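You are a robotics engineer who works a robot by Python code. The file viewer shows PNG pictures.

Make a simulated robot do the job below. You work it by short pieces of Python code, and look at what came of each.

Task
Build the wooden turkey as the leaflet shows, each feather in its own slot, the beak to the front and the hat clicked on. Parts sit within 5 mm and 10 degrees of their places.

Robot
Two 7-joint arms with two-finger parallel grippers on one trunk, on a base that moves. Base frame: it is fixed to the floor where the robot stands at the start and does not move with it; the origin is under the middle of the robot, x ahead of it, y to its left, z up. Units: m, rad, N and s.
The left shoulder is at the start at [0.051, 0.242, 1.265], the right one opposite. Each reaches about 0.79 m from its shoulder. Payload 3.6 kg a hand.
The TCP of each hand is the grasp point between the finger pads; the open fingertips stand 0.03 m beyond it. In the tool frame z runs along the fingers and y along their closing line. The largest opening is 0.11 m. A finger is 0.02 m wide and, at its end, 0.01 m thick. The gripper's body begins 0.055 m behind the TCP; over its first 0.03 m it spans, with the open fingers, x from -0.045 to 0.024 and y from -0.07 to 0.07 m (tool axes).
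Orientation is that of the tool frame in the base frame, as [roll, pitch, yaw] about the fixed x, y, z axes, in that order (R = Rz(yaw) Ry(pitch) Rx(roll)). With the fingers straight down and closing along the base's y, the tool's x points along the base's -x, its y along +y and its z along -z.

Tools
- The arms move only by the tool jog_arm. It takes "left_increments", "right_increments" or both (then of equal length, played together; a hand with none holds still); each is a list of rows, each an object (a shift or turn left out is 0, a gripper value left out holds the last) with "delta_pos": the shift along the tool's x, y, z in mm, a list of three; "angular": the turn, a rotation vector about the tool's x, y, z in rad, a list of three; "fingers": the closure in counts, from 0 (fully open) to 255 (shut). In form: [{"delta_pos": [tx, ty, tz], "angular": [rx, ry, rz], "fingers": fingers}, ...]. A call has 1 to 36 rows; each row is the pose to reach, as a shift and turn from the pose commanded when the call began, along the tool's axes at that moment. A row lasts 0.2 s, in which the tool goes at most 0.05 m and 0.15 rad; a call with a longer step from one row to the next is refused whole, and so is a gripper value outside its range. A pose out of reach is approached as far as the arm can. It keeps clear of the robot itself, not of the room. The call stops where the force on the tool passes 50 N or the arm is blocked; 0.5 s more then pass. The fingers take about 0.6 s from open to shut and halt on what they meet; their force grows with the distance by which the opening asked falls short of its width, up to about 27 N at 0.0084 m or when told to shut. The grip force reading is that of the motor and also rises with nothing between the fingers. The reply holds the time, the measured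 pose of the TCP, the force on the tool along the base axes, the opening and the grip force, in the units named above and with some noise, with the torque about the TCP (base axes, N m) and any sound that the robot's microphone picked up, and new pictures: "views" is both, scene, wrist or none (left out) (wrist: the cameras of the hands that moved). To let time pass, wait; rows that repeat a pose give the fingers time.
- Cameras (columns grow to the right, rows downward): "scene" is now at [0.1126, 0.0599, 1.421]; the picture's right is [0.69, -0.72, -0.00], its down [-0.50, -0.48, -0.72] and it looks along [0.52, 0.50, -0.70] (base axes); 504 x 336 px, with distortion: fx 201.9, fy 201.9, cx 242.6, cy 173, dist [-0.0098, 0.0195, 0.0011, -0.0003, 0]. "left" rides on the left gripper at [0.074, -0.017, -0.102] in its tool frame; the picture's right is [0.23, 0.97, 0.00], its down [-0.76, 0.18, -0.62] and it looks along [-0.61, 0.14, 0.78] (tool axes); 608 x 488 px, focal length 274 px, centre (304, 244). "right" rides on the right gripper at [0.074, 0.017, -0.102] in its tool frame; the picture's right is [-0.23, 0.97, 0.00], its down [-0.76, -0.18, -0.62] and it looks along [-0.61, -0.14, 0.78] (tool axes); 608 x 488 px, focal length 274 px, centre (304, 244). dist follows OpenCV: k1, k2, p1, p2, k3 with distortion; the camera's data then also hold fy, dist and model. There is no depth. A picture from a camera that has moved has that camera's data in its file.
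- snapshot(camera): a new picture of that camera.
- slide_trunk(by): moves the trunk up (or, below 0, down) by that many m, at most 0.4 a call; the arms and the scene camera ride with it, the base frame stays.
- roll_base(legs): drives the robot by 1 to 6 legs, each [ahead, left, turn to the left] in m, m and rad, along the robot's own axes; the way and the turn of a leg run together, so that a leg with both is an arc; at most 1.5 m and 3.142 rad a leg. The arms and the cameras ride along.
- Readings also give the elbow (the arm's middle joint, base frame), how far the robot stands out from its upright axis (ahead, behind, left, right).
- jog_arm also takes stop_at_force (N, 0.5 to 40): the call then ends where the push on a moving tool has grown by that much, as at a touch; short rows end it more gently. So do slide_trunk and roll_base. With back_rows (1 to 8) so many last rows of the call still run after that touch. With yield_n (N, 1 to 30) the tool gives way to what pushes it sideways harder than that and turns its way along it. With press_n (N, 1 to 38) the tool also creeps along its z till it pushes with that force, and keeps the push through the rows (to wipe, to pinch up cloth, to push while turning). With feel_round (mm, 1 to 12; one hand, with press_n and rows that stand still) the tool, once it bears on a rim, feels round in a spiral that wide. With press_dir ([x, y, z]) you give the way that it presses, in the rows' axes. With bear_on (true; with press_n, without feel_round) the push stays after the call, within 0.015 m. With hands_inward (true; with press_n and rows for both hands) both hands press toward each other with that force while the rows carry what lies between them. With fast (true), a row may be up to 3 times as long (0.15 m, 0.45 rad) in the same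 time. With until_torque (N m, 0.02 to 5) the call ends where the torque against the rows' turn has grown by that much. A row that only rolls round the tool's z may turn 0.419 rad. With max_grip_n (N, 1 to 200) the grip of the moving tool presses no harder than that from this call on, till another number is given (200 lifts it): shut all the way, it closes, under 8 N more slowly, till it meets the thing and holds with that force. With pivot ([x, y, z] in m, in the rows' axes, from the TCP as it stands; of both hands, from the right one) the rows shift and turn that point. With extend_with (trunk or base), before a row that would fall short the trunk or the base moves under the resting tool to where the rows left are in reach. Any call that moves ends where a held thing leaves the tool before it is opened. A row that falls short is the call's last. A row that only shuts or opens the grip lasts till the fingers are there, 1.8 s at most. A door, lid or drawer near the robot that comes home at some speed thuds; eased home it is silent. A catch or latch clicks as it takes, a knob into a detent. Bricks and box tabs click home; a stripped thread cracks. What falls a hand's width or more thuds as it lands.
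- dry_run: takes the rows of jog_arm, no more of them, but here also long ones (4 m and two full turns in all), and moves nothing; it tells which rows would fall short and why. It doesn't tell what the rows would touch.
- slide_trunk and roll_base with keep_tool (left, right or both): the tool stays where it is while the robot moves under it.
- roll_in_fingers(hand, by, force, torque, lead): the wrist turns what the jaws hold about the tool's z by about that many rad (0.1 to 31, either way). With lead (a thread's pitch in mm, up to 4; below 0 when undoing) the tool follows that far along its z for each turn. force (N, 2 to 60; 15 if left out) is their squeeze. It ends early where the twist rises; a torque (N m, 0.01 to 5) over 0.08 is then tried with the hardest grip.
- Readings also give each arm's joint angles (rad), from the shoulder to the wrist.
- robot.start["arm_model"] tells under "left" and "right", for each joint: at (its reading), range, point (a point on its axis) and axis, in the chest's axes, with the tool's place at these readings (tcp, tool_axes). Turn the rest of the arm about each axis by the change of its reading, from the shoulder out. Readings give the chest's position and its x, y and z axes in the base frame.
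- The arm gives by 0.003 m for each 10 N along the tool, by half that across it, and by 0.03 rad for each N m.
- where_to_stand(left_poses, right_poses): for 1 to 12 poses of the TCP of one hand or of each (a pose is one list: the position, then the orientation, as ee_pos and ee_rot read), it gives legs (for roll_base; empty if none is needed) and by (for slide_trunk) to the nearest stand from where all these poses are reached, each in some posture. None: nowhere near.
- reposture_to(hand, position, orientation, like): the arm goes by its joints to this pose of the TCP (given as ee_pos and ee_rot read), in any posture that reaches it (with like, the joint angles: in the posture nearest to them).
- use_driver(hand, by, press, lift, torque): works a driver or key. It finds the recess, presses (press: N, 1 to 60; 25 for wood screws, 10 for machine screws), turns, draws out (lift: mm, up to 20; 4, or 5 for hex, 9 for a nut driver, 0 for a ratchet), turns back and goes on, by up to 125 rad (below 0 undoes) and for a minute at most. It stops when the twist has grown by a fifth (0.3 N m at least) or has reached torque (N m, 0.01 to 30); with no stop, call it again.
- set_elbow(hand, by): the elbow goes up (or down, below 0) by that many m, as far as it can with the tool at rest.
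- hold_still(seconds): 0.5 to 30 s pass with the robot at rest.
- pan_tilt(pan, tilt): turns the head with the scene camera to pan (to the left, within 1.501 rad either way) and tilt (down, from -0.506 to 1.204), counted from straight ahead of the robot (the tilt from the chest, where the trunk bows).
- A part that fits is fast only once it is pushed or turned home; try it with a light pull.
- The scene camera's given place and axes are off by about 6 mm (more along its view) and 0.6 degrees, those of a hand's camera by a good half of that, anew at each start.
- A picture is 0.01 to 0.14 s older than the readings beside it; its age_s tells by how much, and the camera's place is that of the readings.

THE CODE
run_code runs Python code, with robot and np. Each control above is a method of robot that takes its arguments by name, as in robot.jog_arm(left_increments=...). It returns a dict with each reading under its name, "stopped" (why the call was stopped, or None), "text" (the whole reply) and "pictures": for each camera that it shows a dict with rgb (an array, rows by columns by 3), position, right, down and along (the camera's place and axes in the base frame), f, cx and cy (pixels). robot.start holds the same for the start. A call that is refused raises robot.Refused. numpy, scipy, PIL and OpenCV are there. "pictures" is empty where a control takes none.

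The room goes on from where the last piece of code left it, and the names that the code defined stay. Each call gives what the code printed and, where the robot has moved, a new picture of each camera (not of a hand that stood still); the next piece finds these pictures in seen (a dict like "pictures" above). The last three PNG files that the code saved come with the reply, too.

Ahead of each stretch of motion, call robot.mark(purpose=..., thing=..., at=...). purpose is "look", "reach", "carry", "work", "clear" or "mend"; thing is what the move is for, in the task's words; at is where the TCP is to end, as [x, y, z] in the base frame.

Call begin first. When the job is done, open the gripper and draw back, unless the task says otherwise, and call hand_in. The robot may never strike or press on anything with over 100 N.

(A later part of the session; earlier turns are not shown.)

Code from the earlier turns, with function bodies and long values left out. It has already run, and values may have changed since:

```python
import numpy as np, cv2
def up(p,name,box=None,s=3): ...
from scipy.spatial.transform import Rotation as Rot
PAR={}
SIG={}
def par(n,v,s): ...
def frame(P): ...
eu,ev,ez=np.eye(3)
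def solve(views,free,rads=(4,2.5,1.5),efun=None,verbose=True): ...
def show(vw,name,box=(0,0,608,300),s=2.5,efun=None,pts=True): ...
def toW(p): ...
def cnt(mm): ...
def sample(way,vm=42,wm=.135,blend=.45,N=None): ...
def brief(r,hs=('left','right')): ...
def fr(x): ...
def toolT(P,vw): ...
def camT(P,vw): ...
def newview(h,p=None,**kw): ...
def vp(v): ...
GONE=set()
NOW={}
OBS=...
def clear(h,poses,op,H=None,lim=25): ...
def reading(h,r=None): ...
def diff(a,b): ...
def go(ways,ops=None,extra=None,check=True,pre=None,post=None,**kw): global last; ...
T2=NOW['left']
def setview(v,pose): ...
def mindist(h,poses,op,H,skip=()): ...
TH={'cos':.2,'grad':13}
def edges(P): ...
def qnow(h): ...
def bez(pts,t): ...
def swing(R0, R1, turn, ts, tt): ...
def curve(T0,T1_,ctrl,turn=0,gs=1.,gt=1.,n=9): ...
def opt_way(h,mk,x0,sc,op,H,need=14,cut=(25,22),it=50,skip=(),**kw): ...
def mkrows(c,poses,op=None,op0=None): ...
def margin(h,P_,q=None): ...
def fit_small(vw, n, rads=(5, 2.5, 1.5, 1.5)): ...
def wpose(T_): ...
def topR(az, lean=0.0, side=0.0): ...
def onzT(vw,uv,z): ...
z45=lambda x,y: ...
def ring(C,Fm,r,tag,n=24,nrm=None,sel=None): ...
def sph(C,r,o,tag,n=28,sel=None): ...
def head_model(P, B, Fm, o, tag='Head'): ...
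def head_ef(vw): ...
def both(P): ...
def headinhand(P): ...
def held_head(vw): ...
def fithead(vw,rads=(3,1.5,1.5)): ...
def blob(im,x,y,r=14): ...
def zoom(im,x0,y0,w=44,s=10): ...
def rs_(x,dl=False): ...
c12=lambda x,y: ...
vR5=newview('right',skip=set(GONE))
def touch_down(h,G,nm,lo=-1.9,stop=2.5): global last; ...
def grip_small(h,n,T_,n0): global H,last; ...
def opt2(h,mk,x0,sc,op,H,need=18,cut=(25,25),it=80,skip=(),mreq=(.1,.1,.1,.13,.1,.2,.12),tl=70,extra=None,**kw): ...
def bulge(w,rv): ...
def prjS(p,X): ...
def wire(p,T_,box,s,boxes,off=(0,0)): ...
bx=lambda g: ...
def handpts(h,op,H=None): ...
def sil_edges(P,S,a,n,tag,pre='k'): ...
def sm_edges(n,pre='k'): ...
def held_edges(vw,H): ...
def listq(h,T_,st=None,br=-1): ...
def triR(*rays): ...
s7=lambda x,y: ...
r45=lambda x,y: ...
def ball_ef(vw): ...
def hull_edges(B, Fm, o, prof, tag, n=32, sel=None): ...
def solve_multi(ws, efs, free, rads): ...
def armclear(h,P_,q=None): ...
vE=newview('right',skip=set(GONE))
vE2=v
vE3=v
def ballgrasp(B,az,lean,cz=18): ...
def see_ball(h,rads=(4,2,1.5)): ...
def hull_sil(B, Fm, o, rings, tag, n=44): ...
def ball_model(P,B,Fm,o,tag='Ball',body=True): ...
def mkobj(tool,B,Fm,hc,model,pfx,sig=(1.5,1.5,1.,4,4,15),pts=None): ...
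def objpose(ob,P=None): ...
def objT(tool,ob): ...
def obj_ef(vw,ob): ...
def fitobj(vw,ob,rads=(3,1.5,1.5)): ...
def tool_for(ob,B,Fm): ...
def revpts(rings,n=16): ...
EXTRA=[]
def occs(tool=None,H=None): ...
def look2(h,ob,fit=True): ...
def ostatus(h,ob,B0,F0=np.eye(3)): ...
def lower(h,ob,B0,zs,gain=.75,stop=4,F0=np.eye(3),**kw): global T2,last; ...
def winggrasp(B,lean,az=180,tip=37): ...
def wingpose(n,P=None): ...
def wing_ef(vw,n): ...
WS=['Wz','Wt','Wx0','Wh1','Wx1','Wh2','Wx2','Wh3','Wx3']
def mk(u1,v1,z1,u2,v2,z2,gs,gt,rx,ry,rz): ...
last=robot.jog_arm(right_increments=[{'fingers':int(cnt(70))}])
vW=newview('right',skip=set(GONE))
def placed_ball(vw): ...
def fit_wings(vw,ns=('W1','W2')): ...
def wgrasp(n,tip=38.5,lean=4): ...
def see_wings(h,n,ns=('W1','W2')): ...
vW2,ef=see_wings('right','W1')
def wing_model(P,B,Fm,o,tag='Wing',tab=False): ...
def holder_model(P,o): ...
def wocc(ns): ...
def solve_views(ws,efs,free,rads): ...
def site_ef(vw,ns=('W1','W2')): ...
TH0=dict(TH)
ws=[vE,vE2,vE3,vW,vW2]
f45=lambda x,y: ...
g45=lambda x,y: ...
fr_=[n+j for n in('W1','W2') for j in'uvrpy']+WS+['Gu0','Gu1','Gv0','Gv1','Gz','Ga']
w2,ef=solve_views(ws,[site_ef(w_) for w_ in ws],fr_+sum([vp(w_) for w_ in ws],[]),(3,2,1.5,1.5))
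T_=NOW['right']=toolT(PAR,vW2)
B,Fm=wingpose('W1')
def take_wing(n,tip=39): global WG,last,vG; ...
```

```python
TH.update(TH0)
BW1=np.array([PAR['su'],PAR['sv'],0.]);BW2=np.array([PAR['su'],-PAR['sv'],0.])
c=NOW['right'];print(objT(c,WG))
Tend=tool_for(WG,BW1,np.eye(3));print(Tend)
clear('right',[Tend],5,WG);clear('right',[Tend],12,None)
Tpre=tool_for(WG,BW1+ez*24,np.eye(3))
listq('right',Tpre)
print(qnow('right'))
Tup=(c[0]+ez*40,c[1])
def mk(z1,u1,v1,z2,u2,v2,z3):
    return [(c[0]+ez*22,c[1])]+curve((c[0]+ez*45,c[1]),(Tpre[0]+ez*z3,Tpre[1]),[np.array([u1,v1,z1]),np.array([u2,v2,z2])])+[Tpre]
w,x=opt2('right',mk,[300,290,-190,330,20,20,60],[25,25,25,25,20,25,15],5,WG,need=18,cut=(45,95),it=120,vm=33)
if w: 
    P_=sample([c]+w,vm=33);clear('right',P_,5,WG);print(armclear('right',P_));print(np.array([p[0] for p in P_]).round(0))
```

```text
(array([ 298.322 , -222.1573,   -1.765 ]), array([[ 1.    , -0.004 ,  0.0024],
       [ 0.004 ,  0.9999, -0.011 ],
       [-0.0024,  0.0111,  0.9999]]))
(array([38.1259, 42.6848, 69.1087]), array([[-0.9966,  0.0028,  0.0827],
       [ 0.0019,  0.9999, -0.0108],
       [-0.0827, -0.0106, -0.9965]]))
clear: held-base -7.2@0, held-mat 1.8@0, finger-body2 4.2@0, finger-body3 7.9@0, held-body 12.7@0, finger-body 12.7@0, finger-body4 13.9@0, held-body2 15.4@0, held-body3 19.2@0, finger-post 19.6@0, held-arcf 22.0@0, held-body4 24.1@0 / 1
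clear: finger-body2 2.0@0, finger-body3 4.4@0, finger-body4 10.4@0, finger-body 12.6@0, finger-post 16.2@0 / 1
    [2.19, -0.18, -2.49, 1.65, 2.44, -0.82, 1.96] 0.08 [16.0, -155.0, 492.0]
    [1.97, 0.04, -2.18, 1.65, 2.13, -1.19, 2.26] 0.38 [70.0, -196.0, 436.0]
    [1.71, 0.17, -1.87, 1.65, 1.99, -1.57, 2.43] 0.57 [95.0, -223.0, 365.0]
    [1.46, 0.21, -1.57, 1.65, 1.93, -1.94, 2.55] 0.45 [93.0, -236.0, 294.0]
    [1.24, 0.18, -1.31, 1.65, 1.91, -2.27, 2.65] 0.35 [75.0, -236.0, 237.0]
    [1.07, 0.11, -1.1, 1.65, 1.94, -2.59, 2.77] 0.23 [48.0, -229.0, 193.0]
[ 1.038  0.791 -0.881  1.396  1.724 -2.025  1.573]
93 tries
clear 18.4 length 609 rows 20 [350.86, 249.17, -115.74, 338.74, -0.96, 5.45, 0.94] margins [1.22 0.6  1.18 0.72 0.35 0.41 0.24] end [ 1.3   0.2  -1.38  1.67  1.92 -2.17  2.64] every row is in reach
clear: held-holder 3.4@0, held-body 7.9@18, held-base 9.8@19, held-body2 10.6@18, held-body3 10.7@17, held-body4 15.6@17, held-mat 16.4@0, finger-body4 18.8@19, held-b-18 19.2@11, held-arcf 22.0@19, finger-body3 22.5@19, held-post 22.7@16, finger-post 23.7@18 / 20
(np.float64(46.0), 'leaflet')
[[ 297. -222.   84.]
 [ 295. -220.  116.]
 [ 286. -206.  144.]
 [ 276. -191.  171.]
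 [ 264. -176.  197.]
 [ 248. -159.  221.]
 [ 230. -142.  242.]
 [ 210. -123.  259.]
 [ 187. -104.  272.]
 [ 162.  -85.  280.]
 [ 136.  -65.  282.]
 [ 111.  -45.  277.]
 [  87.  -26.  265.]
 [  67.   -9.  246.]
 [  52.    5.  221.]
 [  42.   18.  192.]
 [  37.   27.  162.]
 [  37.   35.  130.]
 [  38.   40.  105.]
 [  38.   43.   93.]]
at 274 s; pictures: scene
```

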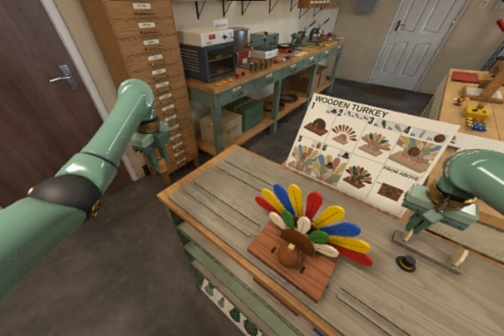

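```python
PAR['wg3']*=.3
Tpre=tool_for(WG,BW1+ez*24,np.eye(3))
w=mk(355,255,-125,350,5,30,12)
P_=sample([c]+w,vm=33);clear('right',P_[2:],5,WG);print(np.array([p[0] for p in P_]).round(0)[[0,1,2,-5,-4,-3,-2,-1]].tolist())
assert mindist('right',P_[3:-4],5,WG)>14
o_,F_=frame(PAR)
robot.mark(purpose='carry',thing='first wing',at=[float(x) for x in (o_+F_@Tend[0])/1000])
```

```text
clear: held-base 9.8@18, held-body 10.3@17, held-body2 13.0@17, held-body3 14.9@16, finger-body4 18.6@18, held-body4 20.2@16, held-arcf 22.0@18, finger-body3 22.3@18, held-b+0 23.2@11, finger-post 23.6@18 / 19
[[297.0, -222.0, 83.0], [296.0, -220.0, 115.0], [287.0, -208.0, 143.0], [42.0, 28.0, 192.0], [38.0, 35.0, 161.0], [38.0, 39.0, 130.0], [38.0, 42.0, 105.0], [38.0, 42.0, 93.0]]
at 274 s; pictures: none, as the robot has not moved
```

```python
go({'right':w},vm=33)
v=look2('right',WG);ostatus('right',WG,BW1);vw1=v
show(v,'a.png',(130,20,490,300),3)
show(dict(v,tags=None,M=v['Mh']),'b.png',(230,110,390,250),7,efun=obj_ef(v,WG))
```

```text
t 278.2 stopped: None
  right F [0.6, 0.5, 0.2] open 0.005 grip 26.8 q [1.381, 0.211, -1.471, 1.676, 1.92, -2.053, 2.601]
  reading-target [ 0.08  0.52 -0.29  2.08  1.78  3.47]
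n, med|r|: [(18, 0.11)]
in hand [ 0.08 -0.5   0.1  10.08 10.84  8.87] +- [ 0.19  0.27  0.29  6.24  5.16 10.13]
score 141 view offset [-1.14  1.17  0.75 -1.94  1.51  2.5 ] +- [0.11 0.09 0.09]
  vs readings [-1.27  1.09  0.8 ]
foot off (u,v,z) [-1.44  1.95 24.6 ] turn mrad [6.4 7.6 7.8]
at 278 s; pictures: scene, right, a.png, b.png
```

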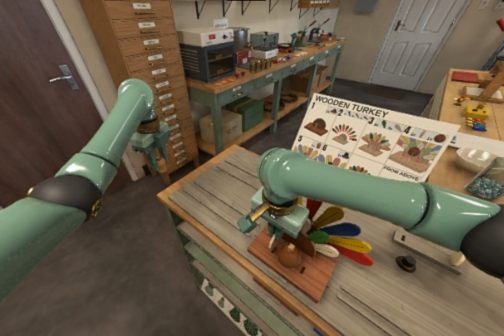

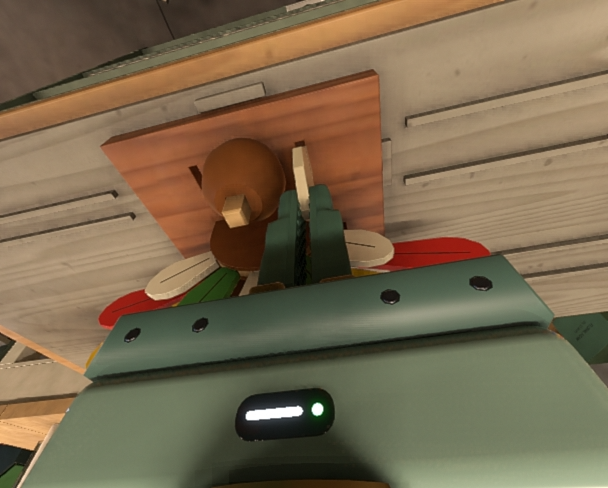

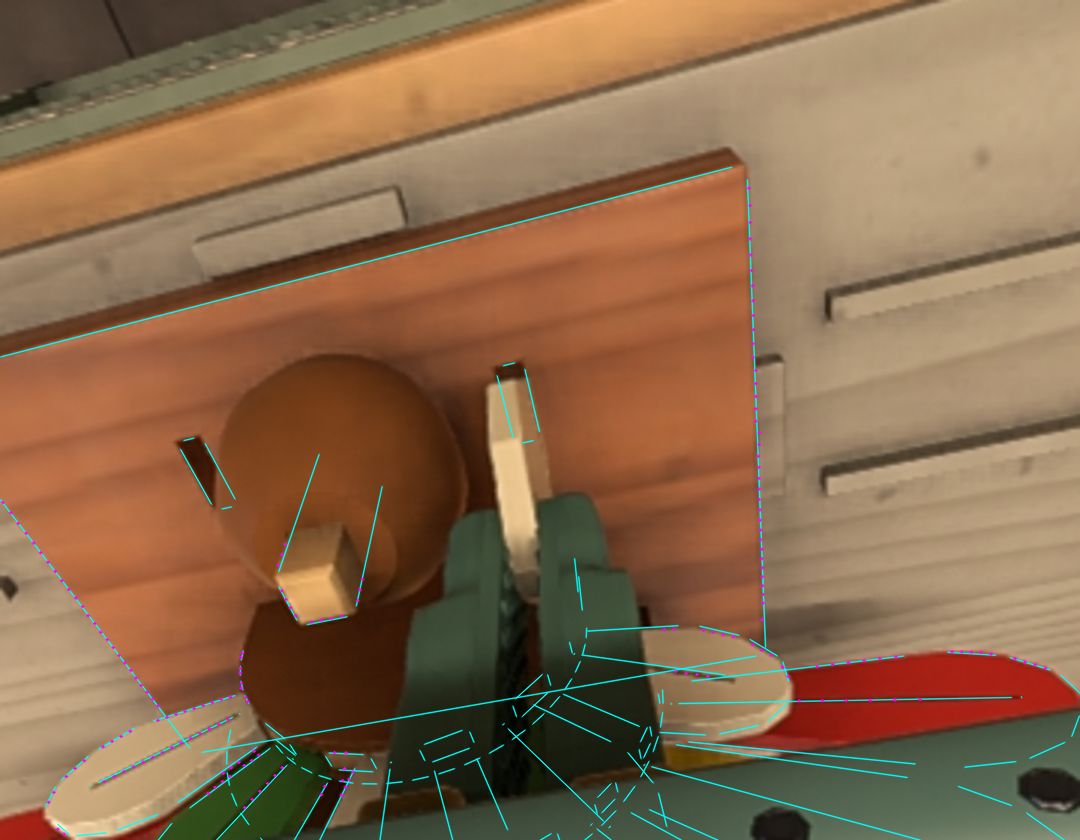

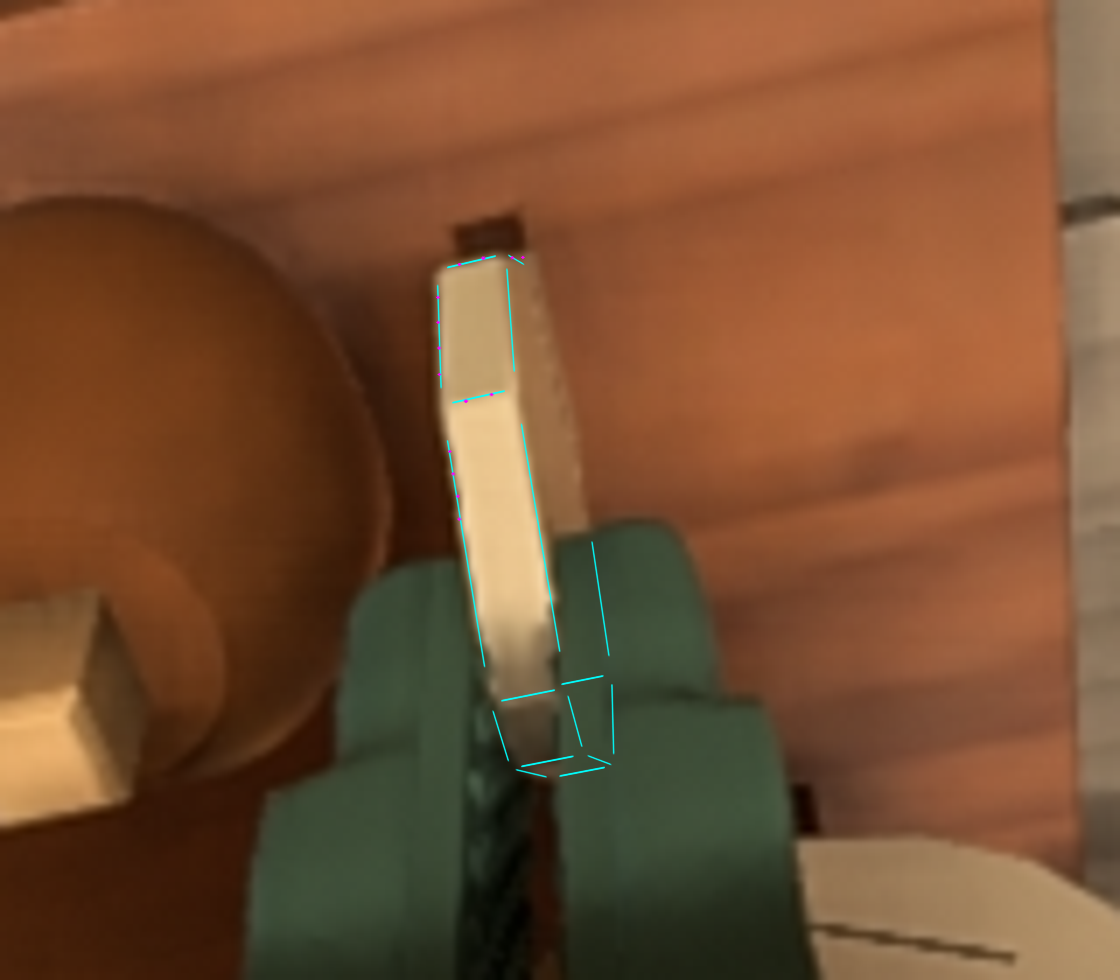

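```python
print([x.round(3).tolist() for x in objpose(WG)],PAR['gy'])
lower('right',WG,BW1,[20,17],gain=.9)
v=look2('right',WG);ostatus('right',WG,BW1);vw1b=v
show(v,'a.png',(130,20,490,300),3)
show(dict(v,tags=None,M=v['Mh']),'b.png',(260,110,360,230),8,efun=lambda P:obj_ef(v,WG)(P)+[e for e in edges(P) if e[5]=='wslot'])
```

```text
[[4.189, 0.096, 69.026], [[-0.996, 0.004, -0.087], [0.005, 1.0, -0.011], [0.087, -0.011, -0.996]]] 0.7975611349988103
t 278.9 stopped: None
  right F [0.7, -0.6, 0.0] open 0.005 grip 27.2 q [1.368, 0.211, -1.48, 1.665, 1.902, -2.046, 2.599]
  F (u,v,z) [ 0.4 -0.8  0. ] torque [-0.03, 0.01, 0.0] 
n, med|r|: [(17, 0.1)]
in hand [ 0.19 -0.64  0.11  8.23  8.19  7.84] +- [ 0.2   0.28  0.29  6.42  5.22 10.15]
score 127 view offset [-2.09 -0.17  1.36  0.66 -2.53  5.31] +- [0.11 0.09 0.08]
  vs readings [-1.79  0.    1.01]
foot off (u,v,z) [-0.37 -0.03 16.51] turn mrad [-3.5 -3.5  0.4]
at 279 s; pictures: scene, right, a.png, b.png
```

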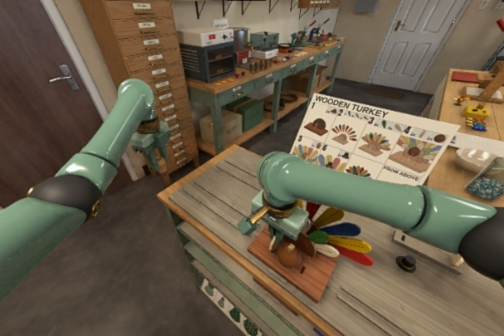

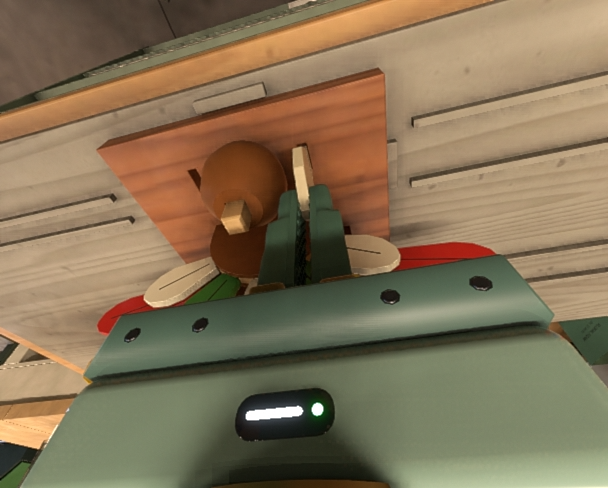

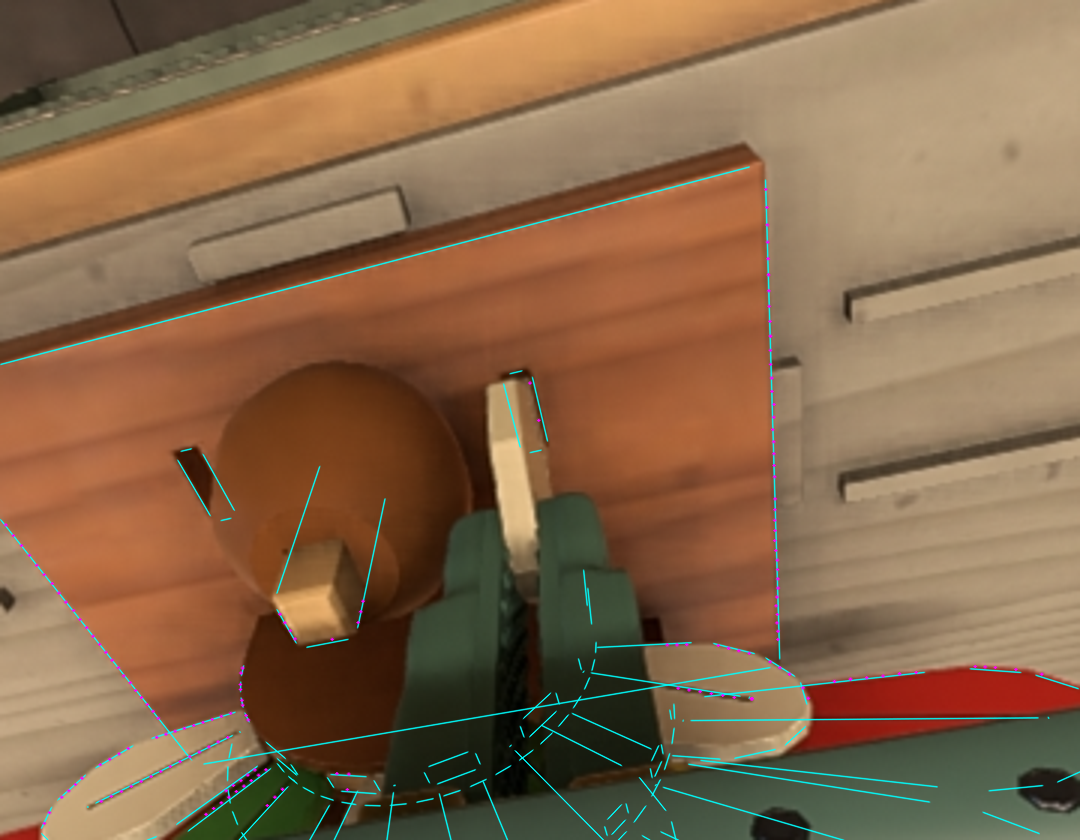

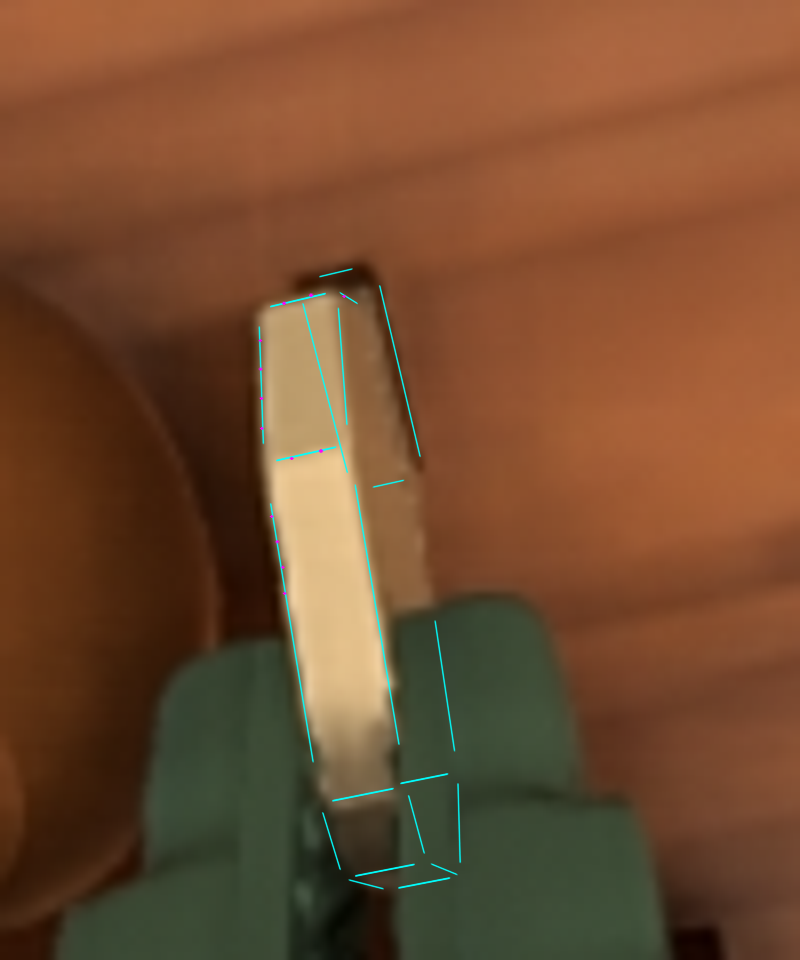

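```python
lower('right',WG,BW1,[14,11,7,3.5,1,-.8],gain=.8)
v=look2('right',WG);ostatus('right',WG,BW1);vw1c=v
show(v,'a.png',(130,20,490,300),3)
```

```text
t 280.9 stopped: stopped in row 6 (right hand): the force on the tool changed by as much as was asked; the commanded pose now lies on the row's line, as far along as the tool got
  right F [-0.3, 1.2, -0.5] open 0.005 grip 26.6 q [1.332, 0.213, -1.487, 1.656, 1.848, -2.019, 2.574]
  F (u,v,z) [ 0.2  1.2 -0.5] torque [0.05, 0.04, 0.0] 
n, med|r|: [(17, 0.09)]
in hand [ 0.25 -0.63  0.11  8.23  7.03  5.88] +- [ 0.2   0.29  0.29  6.77  5.27 10.15]
score 115 view offset [-1.75 -1.05  0.39 -0.72 -2.26  6.12] +- [0.09 0.08 0.07]
  vs readings [-1.57 -0.54  0.27]
foot off (u,v,z) [ 0.06 -0.94  0.33] turn mrad [-0.7 -3.5 -0.4]
at 281 s; pictures: scene, right, a.png
```

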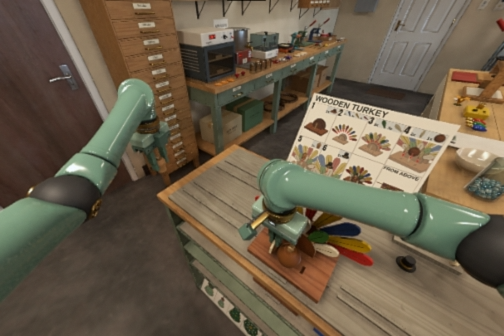

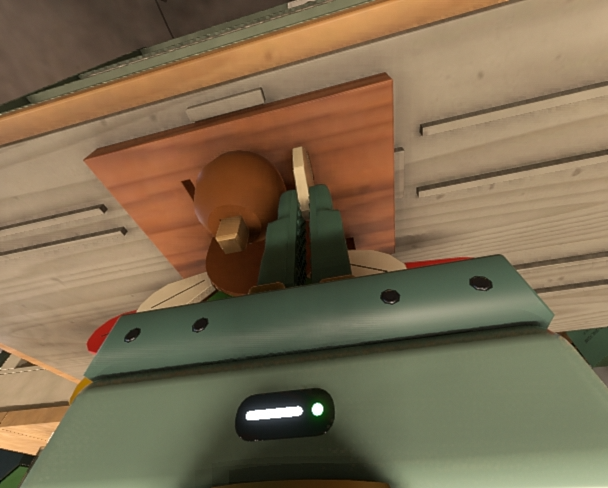

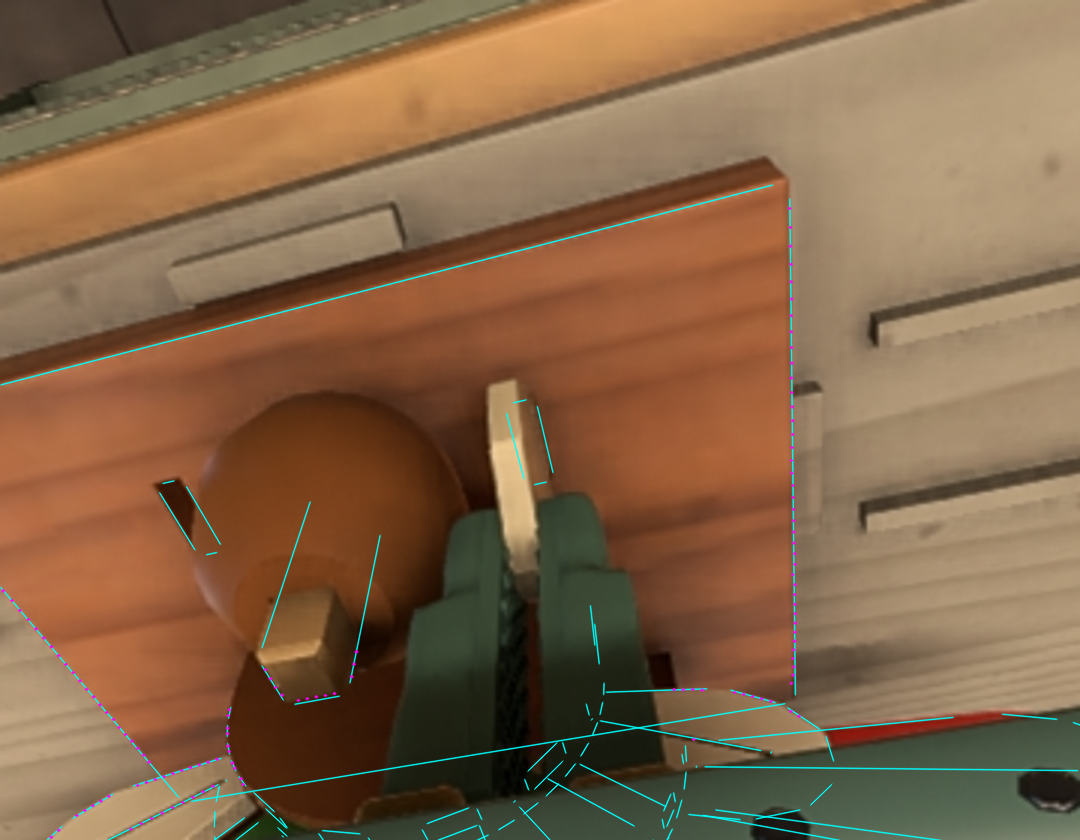

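```python
OBS['wingL']=OBS['wing2'] if False else None;OBS.pop('wingL');print(OBS)
print(cnt(11),cnt(28),cnt(5))
```

```text
{'holder': ([277, -342, -16], [318, -201, -3]), 'leaflet': ([385, -240, -16], [480, 170, 300]), 'bench2': ([590, -900, -300], [1500, -260, 120]), 'wing2': ([275, -325, -3], [319, -318, 50])}
229.5 190.0909090909091 243.4090909090909
at 281 s; pictures: none, as the robot has not moved
```

```python
c=NOW['right']=T2 if False else NOW['right']
print(diff(NOW['right'],reading('right')))
clear('right',[c],11,None)
GW=wgrasp('W2',tip=39);Gp=wgrasp('W2',tip=47)
def mk(z1,u1,v1,z2,u2,v2,z3):
    return [(c[0]+ez*22+np.array([0,.5,0]),c[1])]+curve((c[0]+ez*45+np.array([0,1,0]),c[1]),(Gp[0]+ez*z3,Gp[1]),[np.array([u1,v1,z1]),np.array([u2,v2,z2])])+[Gp]
w,x=opt2('right',mk,[300,5,20,280,250,-200,40],[25,25,25,25,25,25,10],20,None,need=18,cut=(60,60),it=120,vm=38)
if w: 
    P_=sample([c]+w,vm=38);clear('right',P_[:3],11,None);clear('right',P_[3:],28,None);print(armclear('right',P_));print(np.array([p[0] for p in P_]).round(0).tolist())
```

```text
[-0.8   1.06  0.01 -1.09 -1.14  6.19]
clear: finger-body2 2.2@0, finger-body3 4.0@0, finger-body4 10.0@0, finger-body 12.8@0, finger-post 15.9@0 / 1
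103 tries
clear 18.4 length 556 rows 16 [239.26, 18.45, -77.0, 221.07, 198.86, -184.89, -0.61] margins [1.37 0.61 1.09 0.48 0.59 0.68 0.3 ] end [ 1.09  1.09 -1.05  1.48  1.85 -1.82  1.38] every row is in reach
clear: finger-body4 13.2@0, finger-body3 16.9@0, finger-post 20.4@0, finger-body2 20.9@0 / 3
clear: finger-wing2 3.1@11, finger-b-36 14.9@3, finger-b-18 18.9@2 / 13
(np.float64(63.0), 'b-18')
[[38.0, 42.0, 88.0], [38.0, 33.0, 123.0], [40.0, 5.0, 148.0], [49.0, -26.0, 169.0], [64.0, -57.0, 185.0], [85.0, -87.0, 194.0], [109.0, -116.0, 196.0], [134.0, -144.0, 193.0], [160.0, -171.0, 186.0], [185.0, -197.0, 174.0], [210.0, -222.0, 160.0], [233.0, -247.0, 143.0], [254.0, -271.0, 123.0], [274.0, -295.0, 101.0], [288.0, -313.0, 83.0], [295.0, -322.0, 75.0]]
at 281 s; pictures: scene
```

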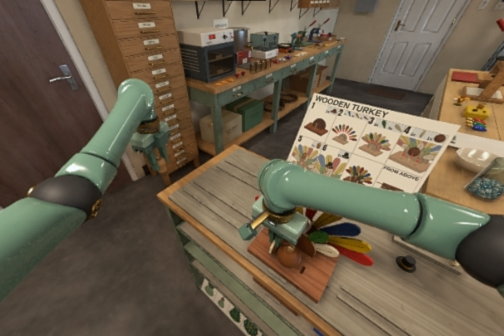

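```python
mk2=lambda z1,u1,v1,z2,u2,v2: mk(z1,u1,v1,z2,u2,v2,30)
w,x=opt2('right',mk2,[255,15,-60,235,230,-240],[20,15,25,20,25,25],28,None,need=20,cut=(60,38),it=100,vm=38)
P_=sample([c]+w,vm=38);clear('right',P_[:2],11,None);clear('right',P_[2:],28,None);print(armclear('right',P_));print(np.array([p[0] for p in P_]).round(0).tolist())
```

```text
99 tries
clear 20.5 length 557 rows 17 [172.32, -16.34, -109.87, 188.02, 163.21, -189.31] margins [1.45 0.61 1.08 0.35 0.7  0.75 0.27] end [ 1.12  1.1  -1.1   1.48  1.85 -1.8   1.38] every row is in reach
clear: finger-body4 12.5@0, finger-body3 15.8@0, finger-body2 19.7@0, finger-post 20.4@0 / 2
clear: finger-wing2 10.2@14, finger-b-54 17.7@5, finger-b-36 24.0@4 / 15
(np.float64(63.0), 'b-18')
[[38.0, 42.0, 87.0], [36.0, 33.0, 118.0], [30.0, -1.0, 130.0], [32.0, -34.0, 141.0], [41.0, -67.0, 150.0], [58.0, -98.0, 157.0], [79.0, -126.0, 161.0], [103.0, -153.0, 162.0], [129.0, -177.0, 160.0], [156.0, -200.0, 157.0], [183.0, -223.0, 151.0], [210.0, -245.0, 143.0], [236.0, -268.0, 134.0], [261.0, -290.0, 123.0], [286.0, -313.0, 110.0], [295.0, -322.0, 89.0], [295.0, -322.0, 75.0]]
at 281 s; pictures: scene
```

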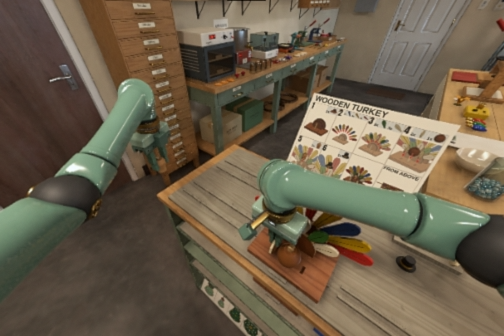

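```python
robot.mark(purpose='clear',thing='first wing',at=toW(c[0]+ez*22))
last=robot.jog_arm(right_increments=[{'fingers':230}]);brief(last,['right'])
assert last['right_opening']>.009
OBS['wingL']=([18,38.5,0],[62,45.5,51])
robot.mark(purpose='reach',thing='second wing',at=toW(GW[0]))
go({'right':w},{'right':(28,3)},vm=38)
TH['grad']=7
v,ef=see_wings('right','W2',ns=('W2',));vW3=v
show(v,'a.png',(180,60,440,300),4,efun=ef)
```

```text
t 281.5 stopped: None
  right F [-0.8, -0.8, -0.2] open 0.011 grip 0.1 q [1.33, 0.213, -1.487, 1.653, 1.847, -2.018, 2.571]
t 285.2 stopped: None
  right F [-0.1, 0.4, -0.1] open 0.028 grip 0.1 q [1.154, 1.108, -1.148, 1.473, 1.866, -1.775, 1.365]
  reading-target [ 0.7  -1.79 -2.32  0.49  4.59 -3.78]
n, med|r|: [(47, 0.15)]
fingertip middle on the wing [ 0.45 -2.28 44.09] turn [ 1.6  7.4 -4.7] +- [0.23 0.08 0.41]
at 285 s; pictures: scene, right, a.png
```

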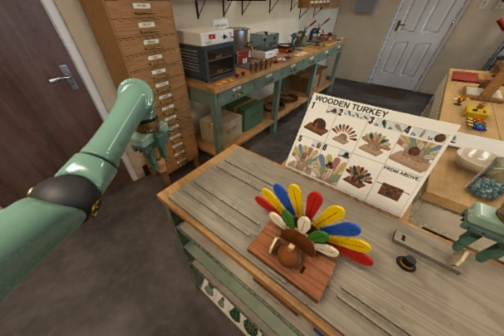

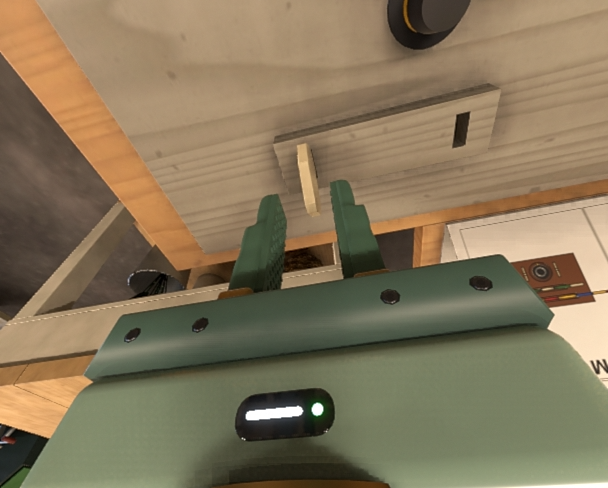

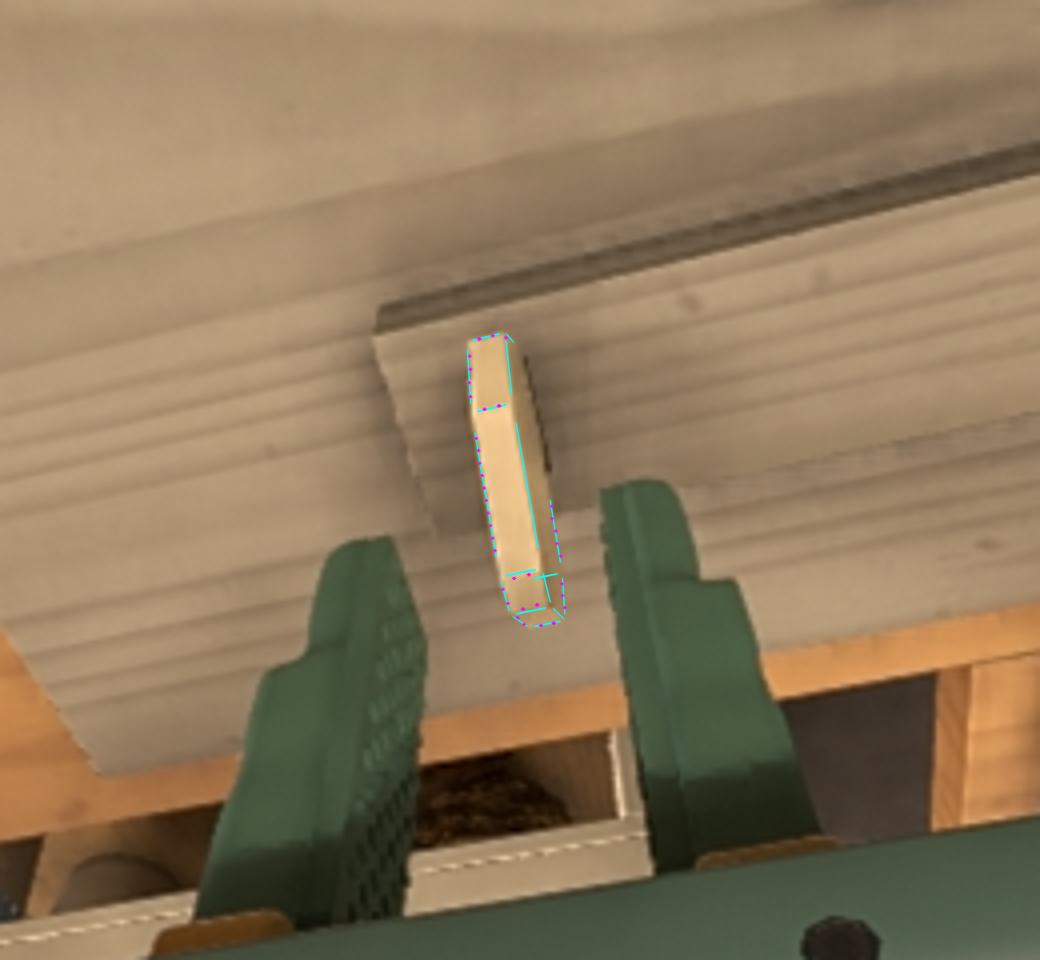

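```python
WG1=(objpose(WG))
take_wing('W2');vG2=vG
show(vG,'b.png',(200,40,560,240),3,efun=site_ef(vG,[]))
```

```text
t 286.1 stopped: None
  right F [0.6, 0.0, 0.6] open 0.005 grip 27.4 q [1.145, 1.101, -1.15, 1.47, 1.852, -1.763, 1.363]
n, med|r|: [(118, 0.13)]
seen-target [-0.55 -0.54 -0.49 -0.62 -3.28  0.92]
n, med|r|: [(16, 0.08)]
in hand [-0.1  -0.31  0.01 14.61  1.29  1.1 ] +- [ 0.2   0.3   0.29  6.97  5.34 10.18]
[ 2.67  0.44 68.92] [[-0.998, 0.004, -0.067], [0.005, 1.0, -0.014], [0.067, -0.014, -0.998]]
at 286 s; pictures: scene, right, a.png, b.png
```

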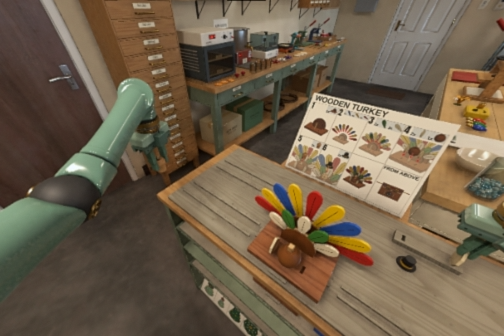

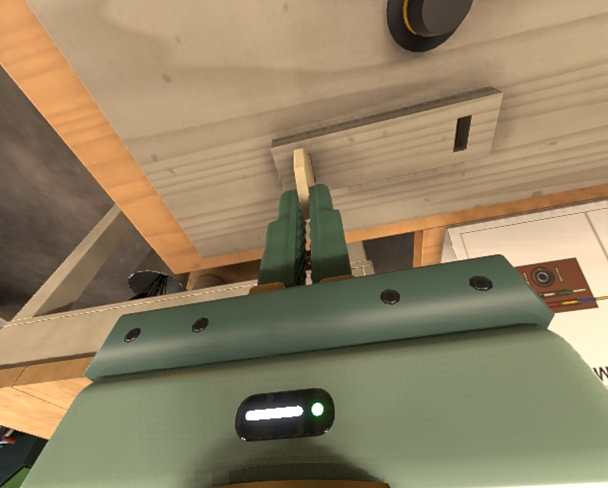

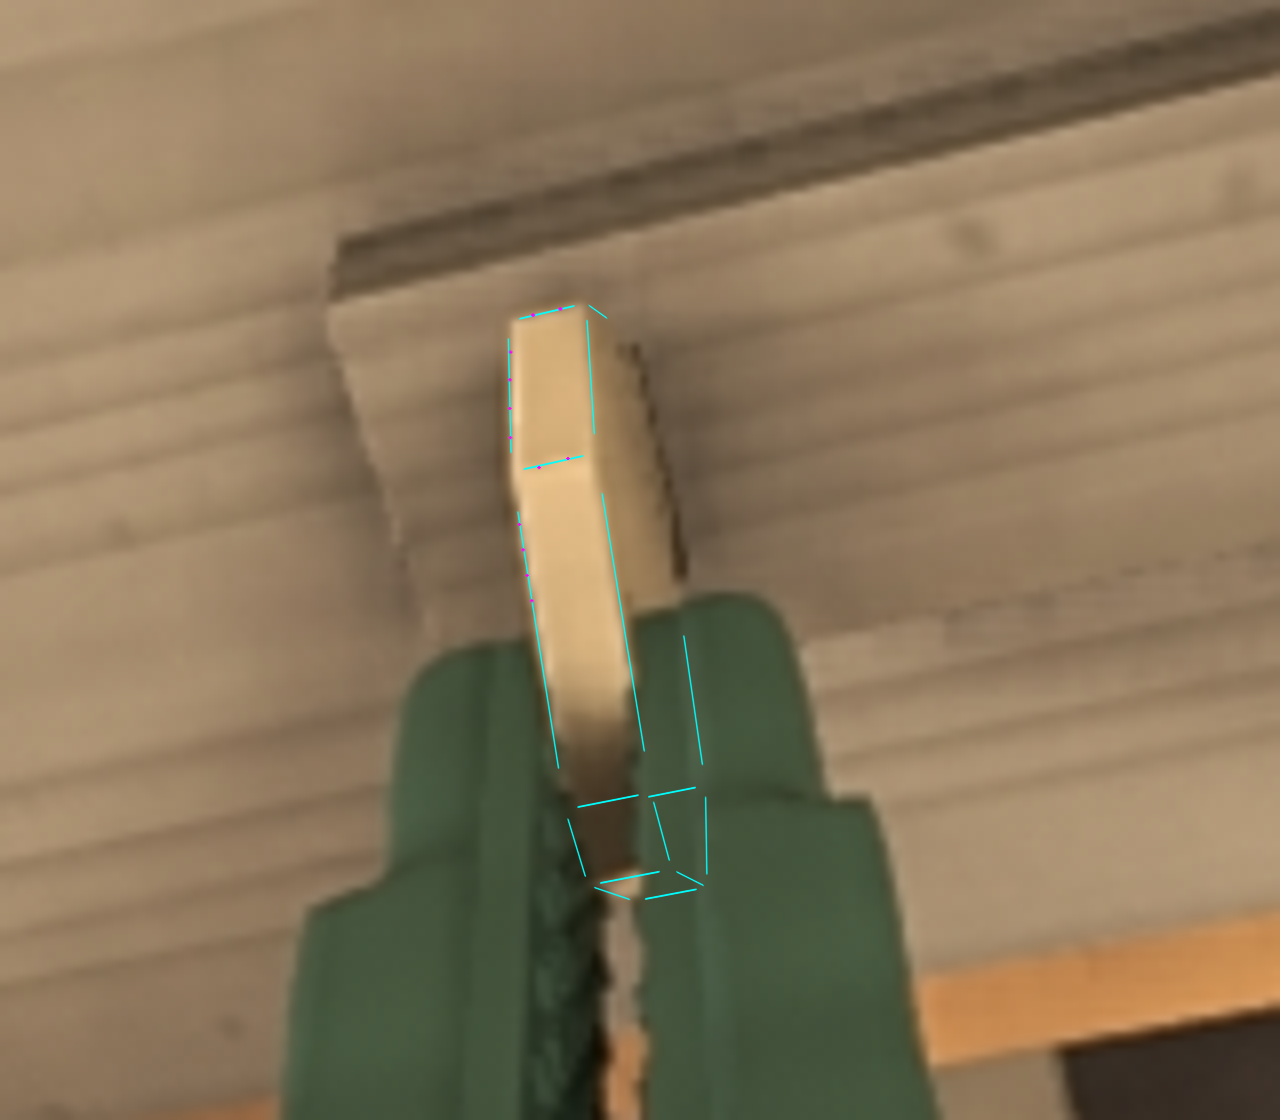

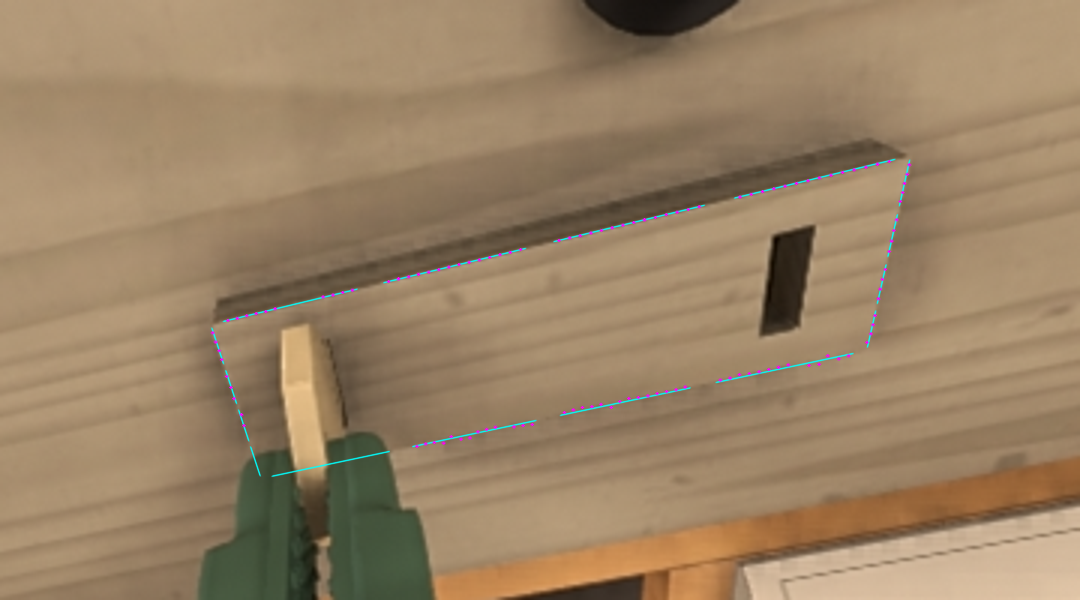

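```python
TH.update(TH0);c=NOW['right']
Tend=tool_for(WG,BW2,np.eye(3));clear('right',[Tend],5,WG);clear('right',[Tend],11,None)
Tpre=tool_for(WG,BW2+ez*23,np.eye(3));listq('right',Tpre)
def mk(z1,u1,v1,z2,u2,v2):
    return [(c[0]+ez*22,c[1])]+curve((c[0]+ez*40,c[1]),(Tpre[0]+ez*20,Tpre[1]),[np.array([u1,v1,z1]),np.array([u2,v2,z2])])+[Tpre]
w,x=opt2('right',mk,[200,200,-280,220,0,-120],[25,25,25,25,20,25],5,WG,need=20,cut=(45,60),it=120,vm=33)
P_=sample([c]+w,vm=33);clear('right',P_[2:],5,WG);print(armclear('right',P_));print(np.array([p[0] for p in P_]).round(0).tolist())
```

```text
clear: held-base -7.1@0, held-mat 1.9@0, finger-body2 3.6@0, finger-body3 7.4@0, held-body 12.2@0, finger-body 12.3@0, finger-body4 13.3@0, held-body2 14.2@0, held-body3 17.7@0, finger-post 18.3@0, held-arcf 21.5@0, held-body4 22.1@0, body-f+0 23.4@0 / 1
clear: finger-body2 1.6@0, finger-body3 4.4@0, finger-body4 10.3@0, finger-body 12.1@0, finger-post 15.4@0, body-f+0 23.4@0 / 1
    [2.09, 0.21, -2.32, 1.96, 2.0, -1.03, 2.29] 0.25 [83.0, -252.0, 469.0]
    [1.88, 0.36, -2.07, 1.96, 1.94, -1.35, 2.42] 0.49 [108.0, -284.0, 410.0]
    [1.61, 0.45, -1.76, 1.96, 1.92, -1.72, 2.54] 0.46 [116.0, -308.0, 336.0]
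    [1.38, 0.46, -1.5, 1.96, 1.93, -2.02, 2.63] 0.37 [107.0, -316.0, 277.0]
    [1.14, 0.42, -1.24, 1.96, 1.99, -2.37, 2.76] 0.24 [86.0, -315.0, 219.0]
    [0.99, 0.36, -1.07, 1.96, 2.11, -2.69, 2.91] 0.09 [63.0, -308.0, 181.0]
119 tries
clear 20.7 length 466 rows 16 [170.33, 126.43, -243.96, 113.43, -1.19, -129.7] margins [1.56 0.87 1.1  0.25 0.8  0.77 0.29] end [ 1.35  0.46 -1.47  1.98  1.95 -2.08  2.67] every row is in reach
clear: held-base 8.9@13, held-body 9.9@13, held-body2 12.6@13, held-body3 16.9@13, finger-body4 17.6@13, finger-body3 21.0@13, held-b-72 21.1@7, held-arcf 21.5@13, held-body4 22.9@13, finger-post 23.4@13, finger-body2 24.6@13, held-mat 24.9@13 / 14
(np.float64(73.0), 'leaflet')
[[295.0, -323.0, 83.0], [287.0, -318.0, 110.0], [259.0, -304.0, 118.0], [232.0, -289.0, 125.0], [204.0, -273.0, 130.0], [177.0, -257.0, 134.0], [151.0, -238.0, 136.0], [126.0, -219.0, 136.0], [102.0, -197.0, 135.0], [80.0, -175.0, 132.0], [60.0, -150.0, 128.0], [44.0, -123.0, 123.0], [34.0, -93.0, 118.0], [34.0, -61.0, 114.0], [38.0, -42.0, 104.0], [38.0, -42.0, 92.0]]
at 286 s; pictures: scene
```

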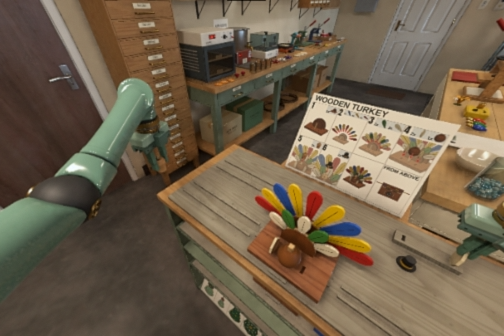

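```python
robot.mark(purpose='carry',thing='second wing',at=toW(Tend[0]))
EXTRA+= [('WingL',BW1,np.eye(3),lo,hi) for lo,hi in(([-22.5,-4,0],[22.5,4,34]),([-14,-4,33],[14,4,44]),([-7,-4,42],[7,4,52]))]
go({'right':w},vm=33)
v=look2('right',WG);ostatus('right',WG,BW2);vw2=v
show(v,'a.png',(170,20,570,300),2.7)
show(dict(v,tags=None,M=v['Mh']),'b.png',(260,110,360,230),8,efun=lambda P:obj_ef(v,WG)(P)+[e for e in edges(P) if e[5]=='wslot'])
```

```text
t 289.8 stopped: None
  right F [-0.3, 0.2, -0.5] open 0.005 grip 27.5 q [1.351, 0.459, -1.464, 1.972, 1.955, -2.08, 2.669]
  reading-target [-0.44  2.76  0.88 -0.87  1.    1.74]
n, med|r|: [(18, 0.15)]
in hand [-0.11 -0.58  0.01  7.54 -0.12  0.03] +- [ 0.2   0.27  0.29  6.33  5.22 10.17]
score 124 view offset [-0.56 -0.22  0.86 -1.57  0.38  7.71] +- [0.14 0.09 0.08]
  vs readings [-0.45  0.21  0.76]
foot off (u,v,z) [-0.28  3.53 24.42] turn mrad [-9.8  0.5  8.7]
at 290 s; pictures: scene, right, a.png, b.png
```

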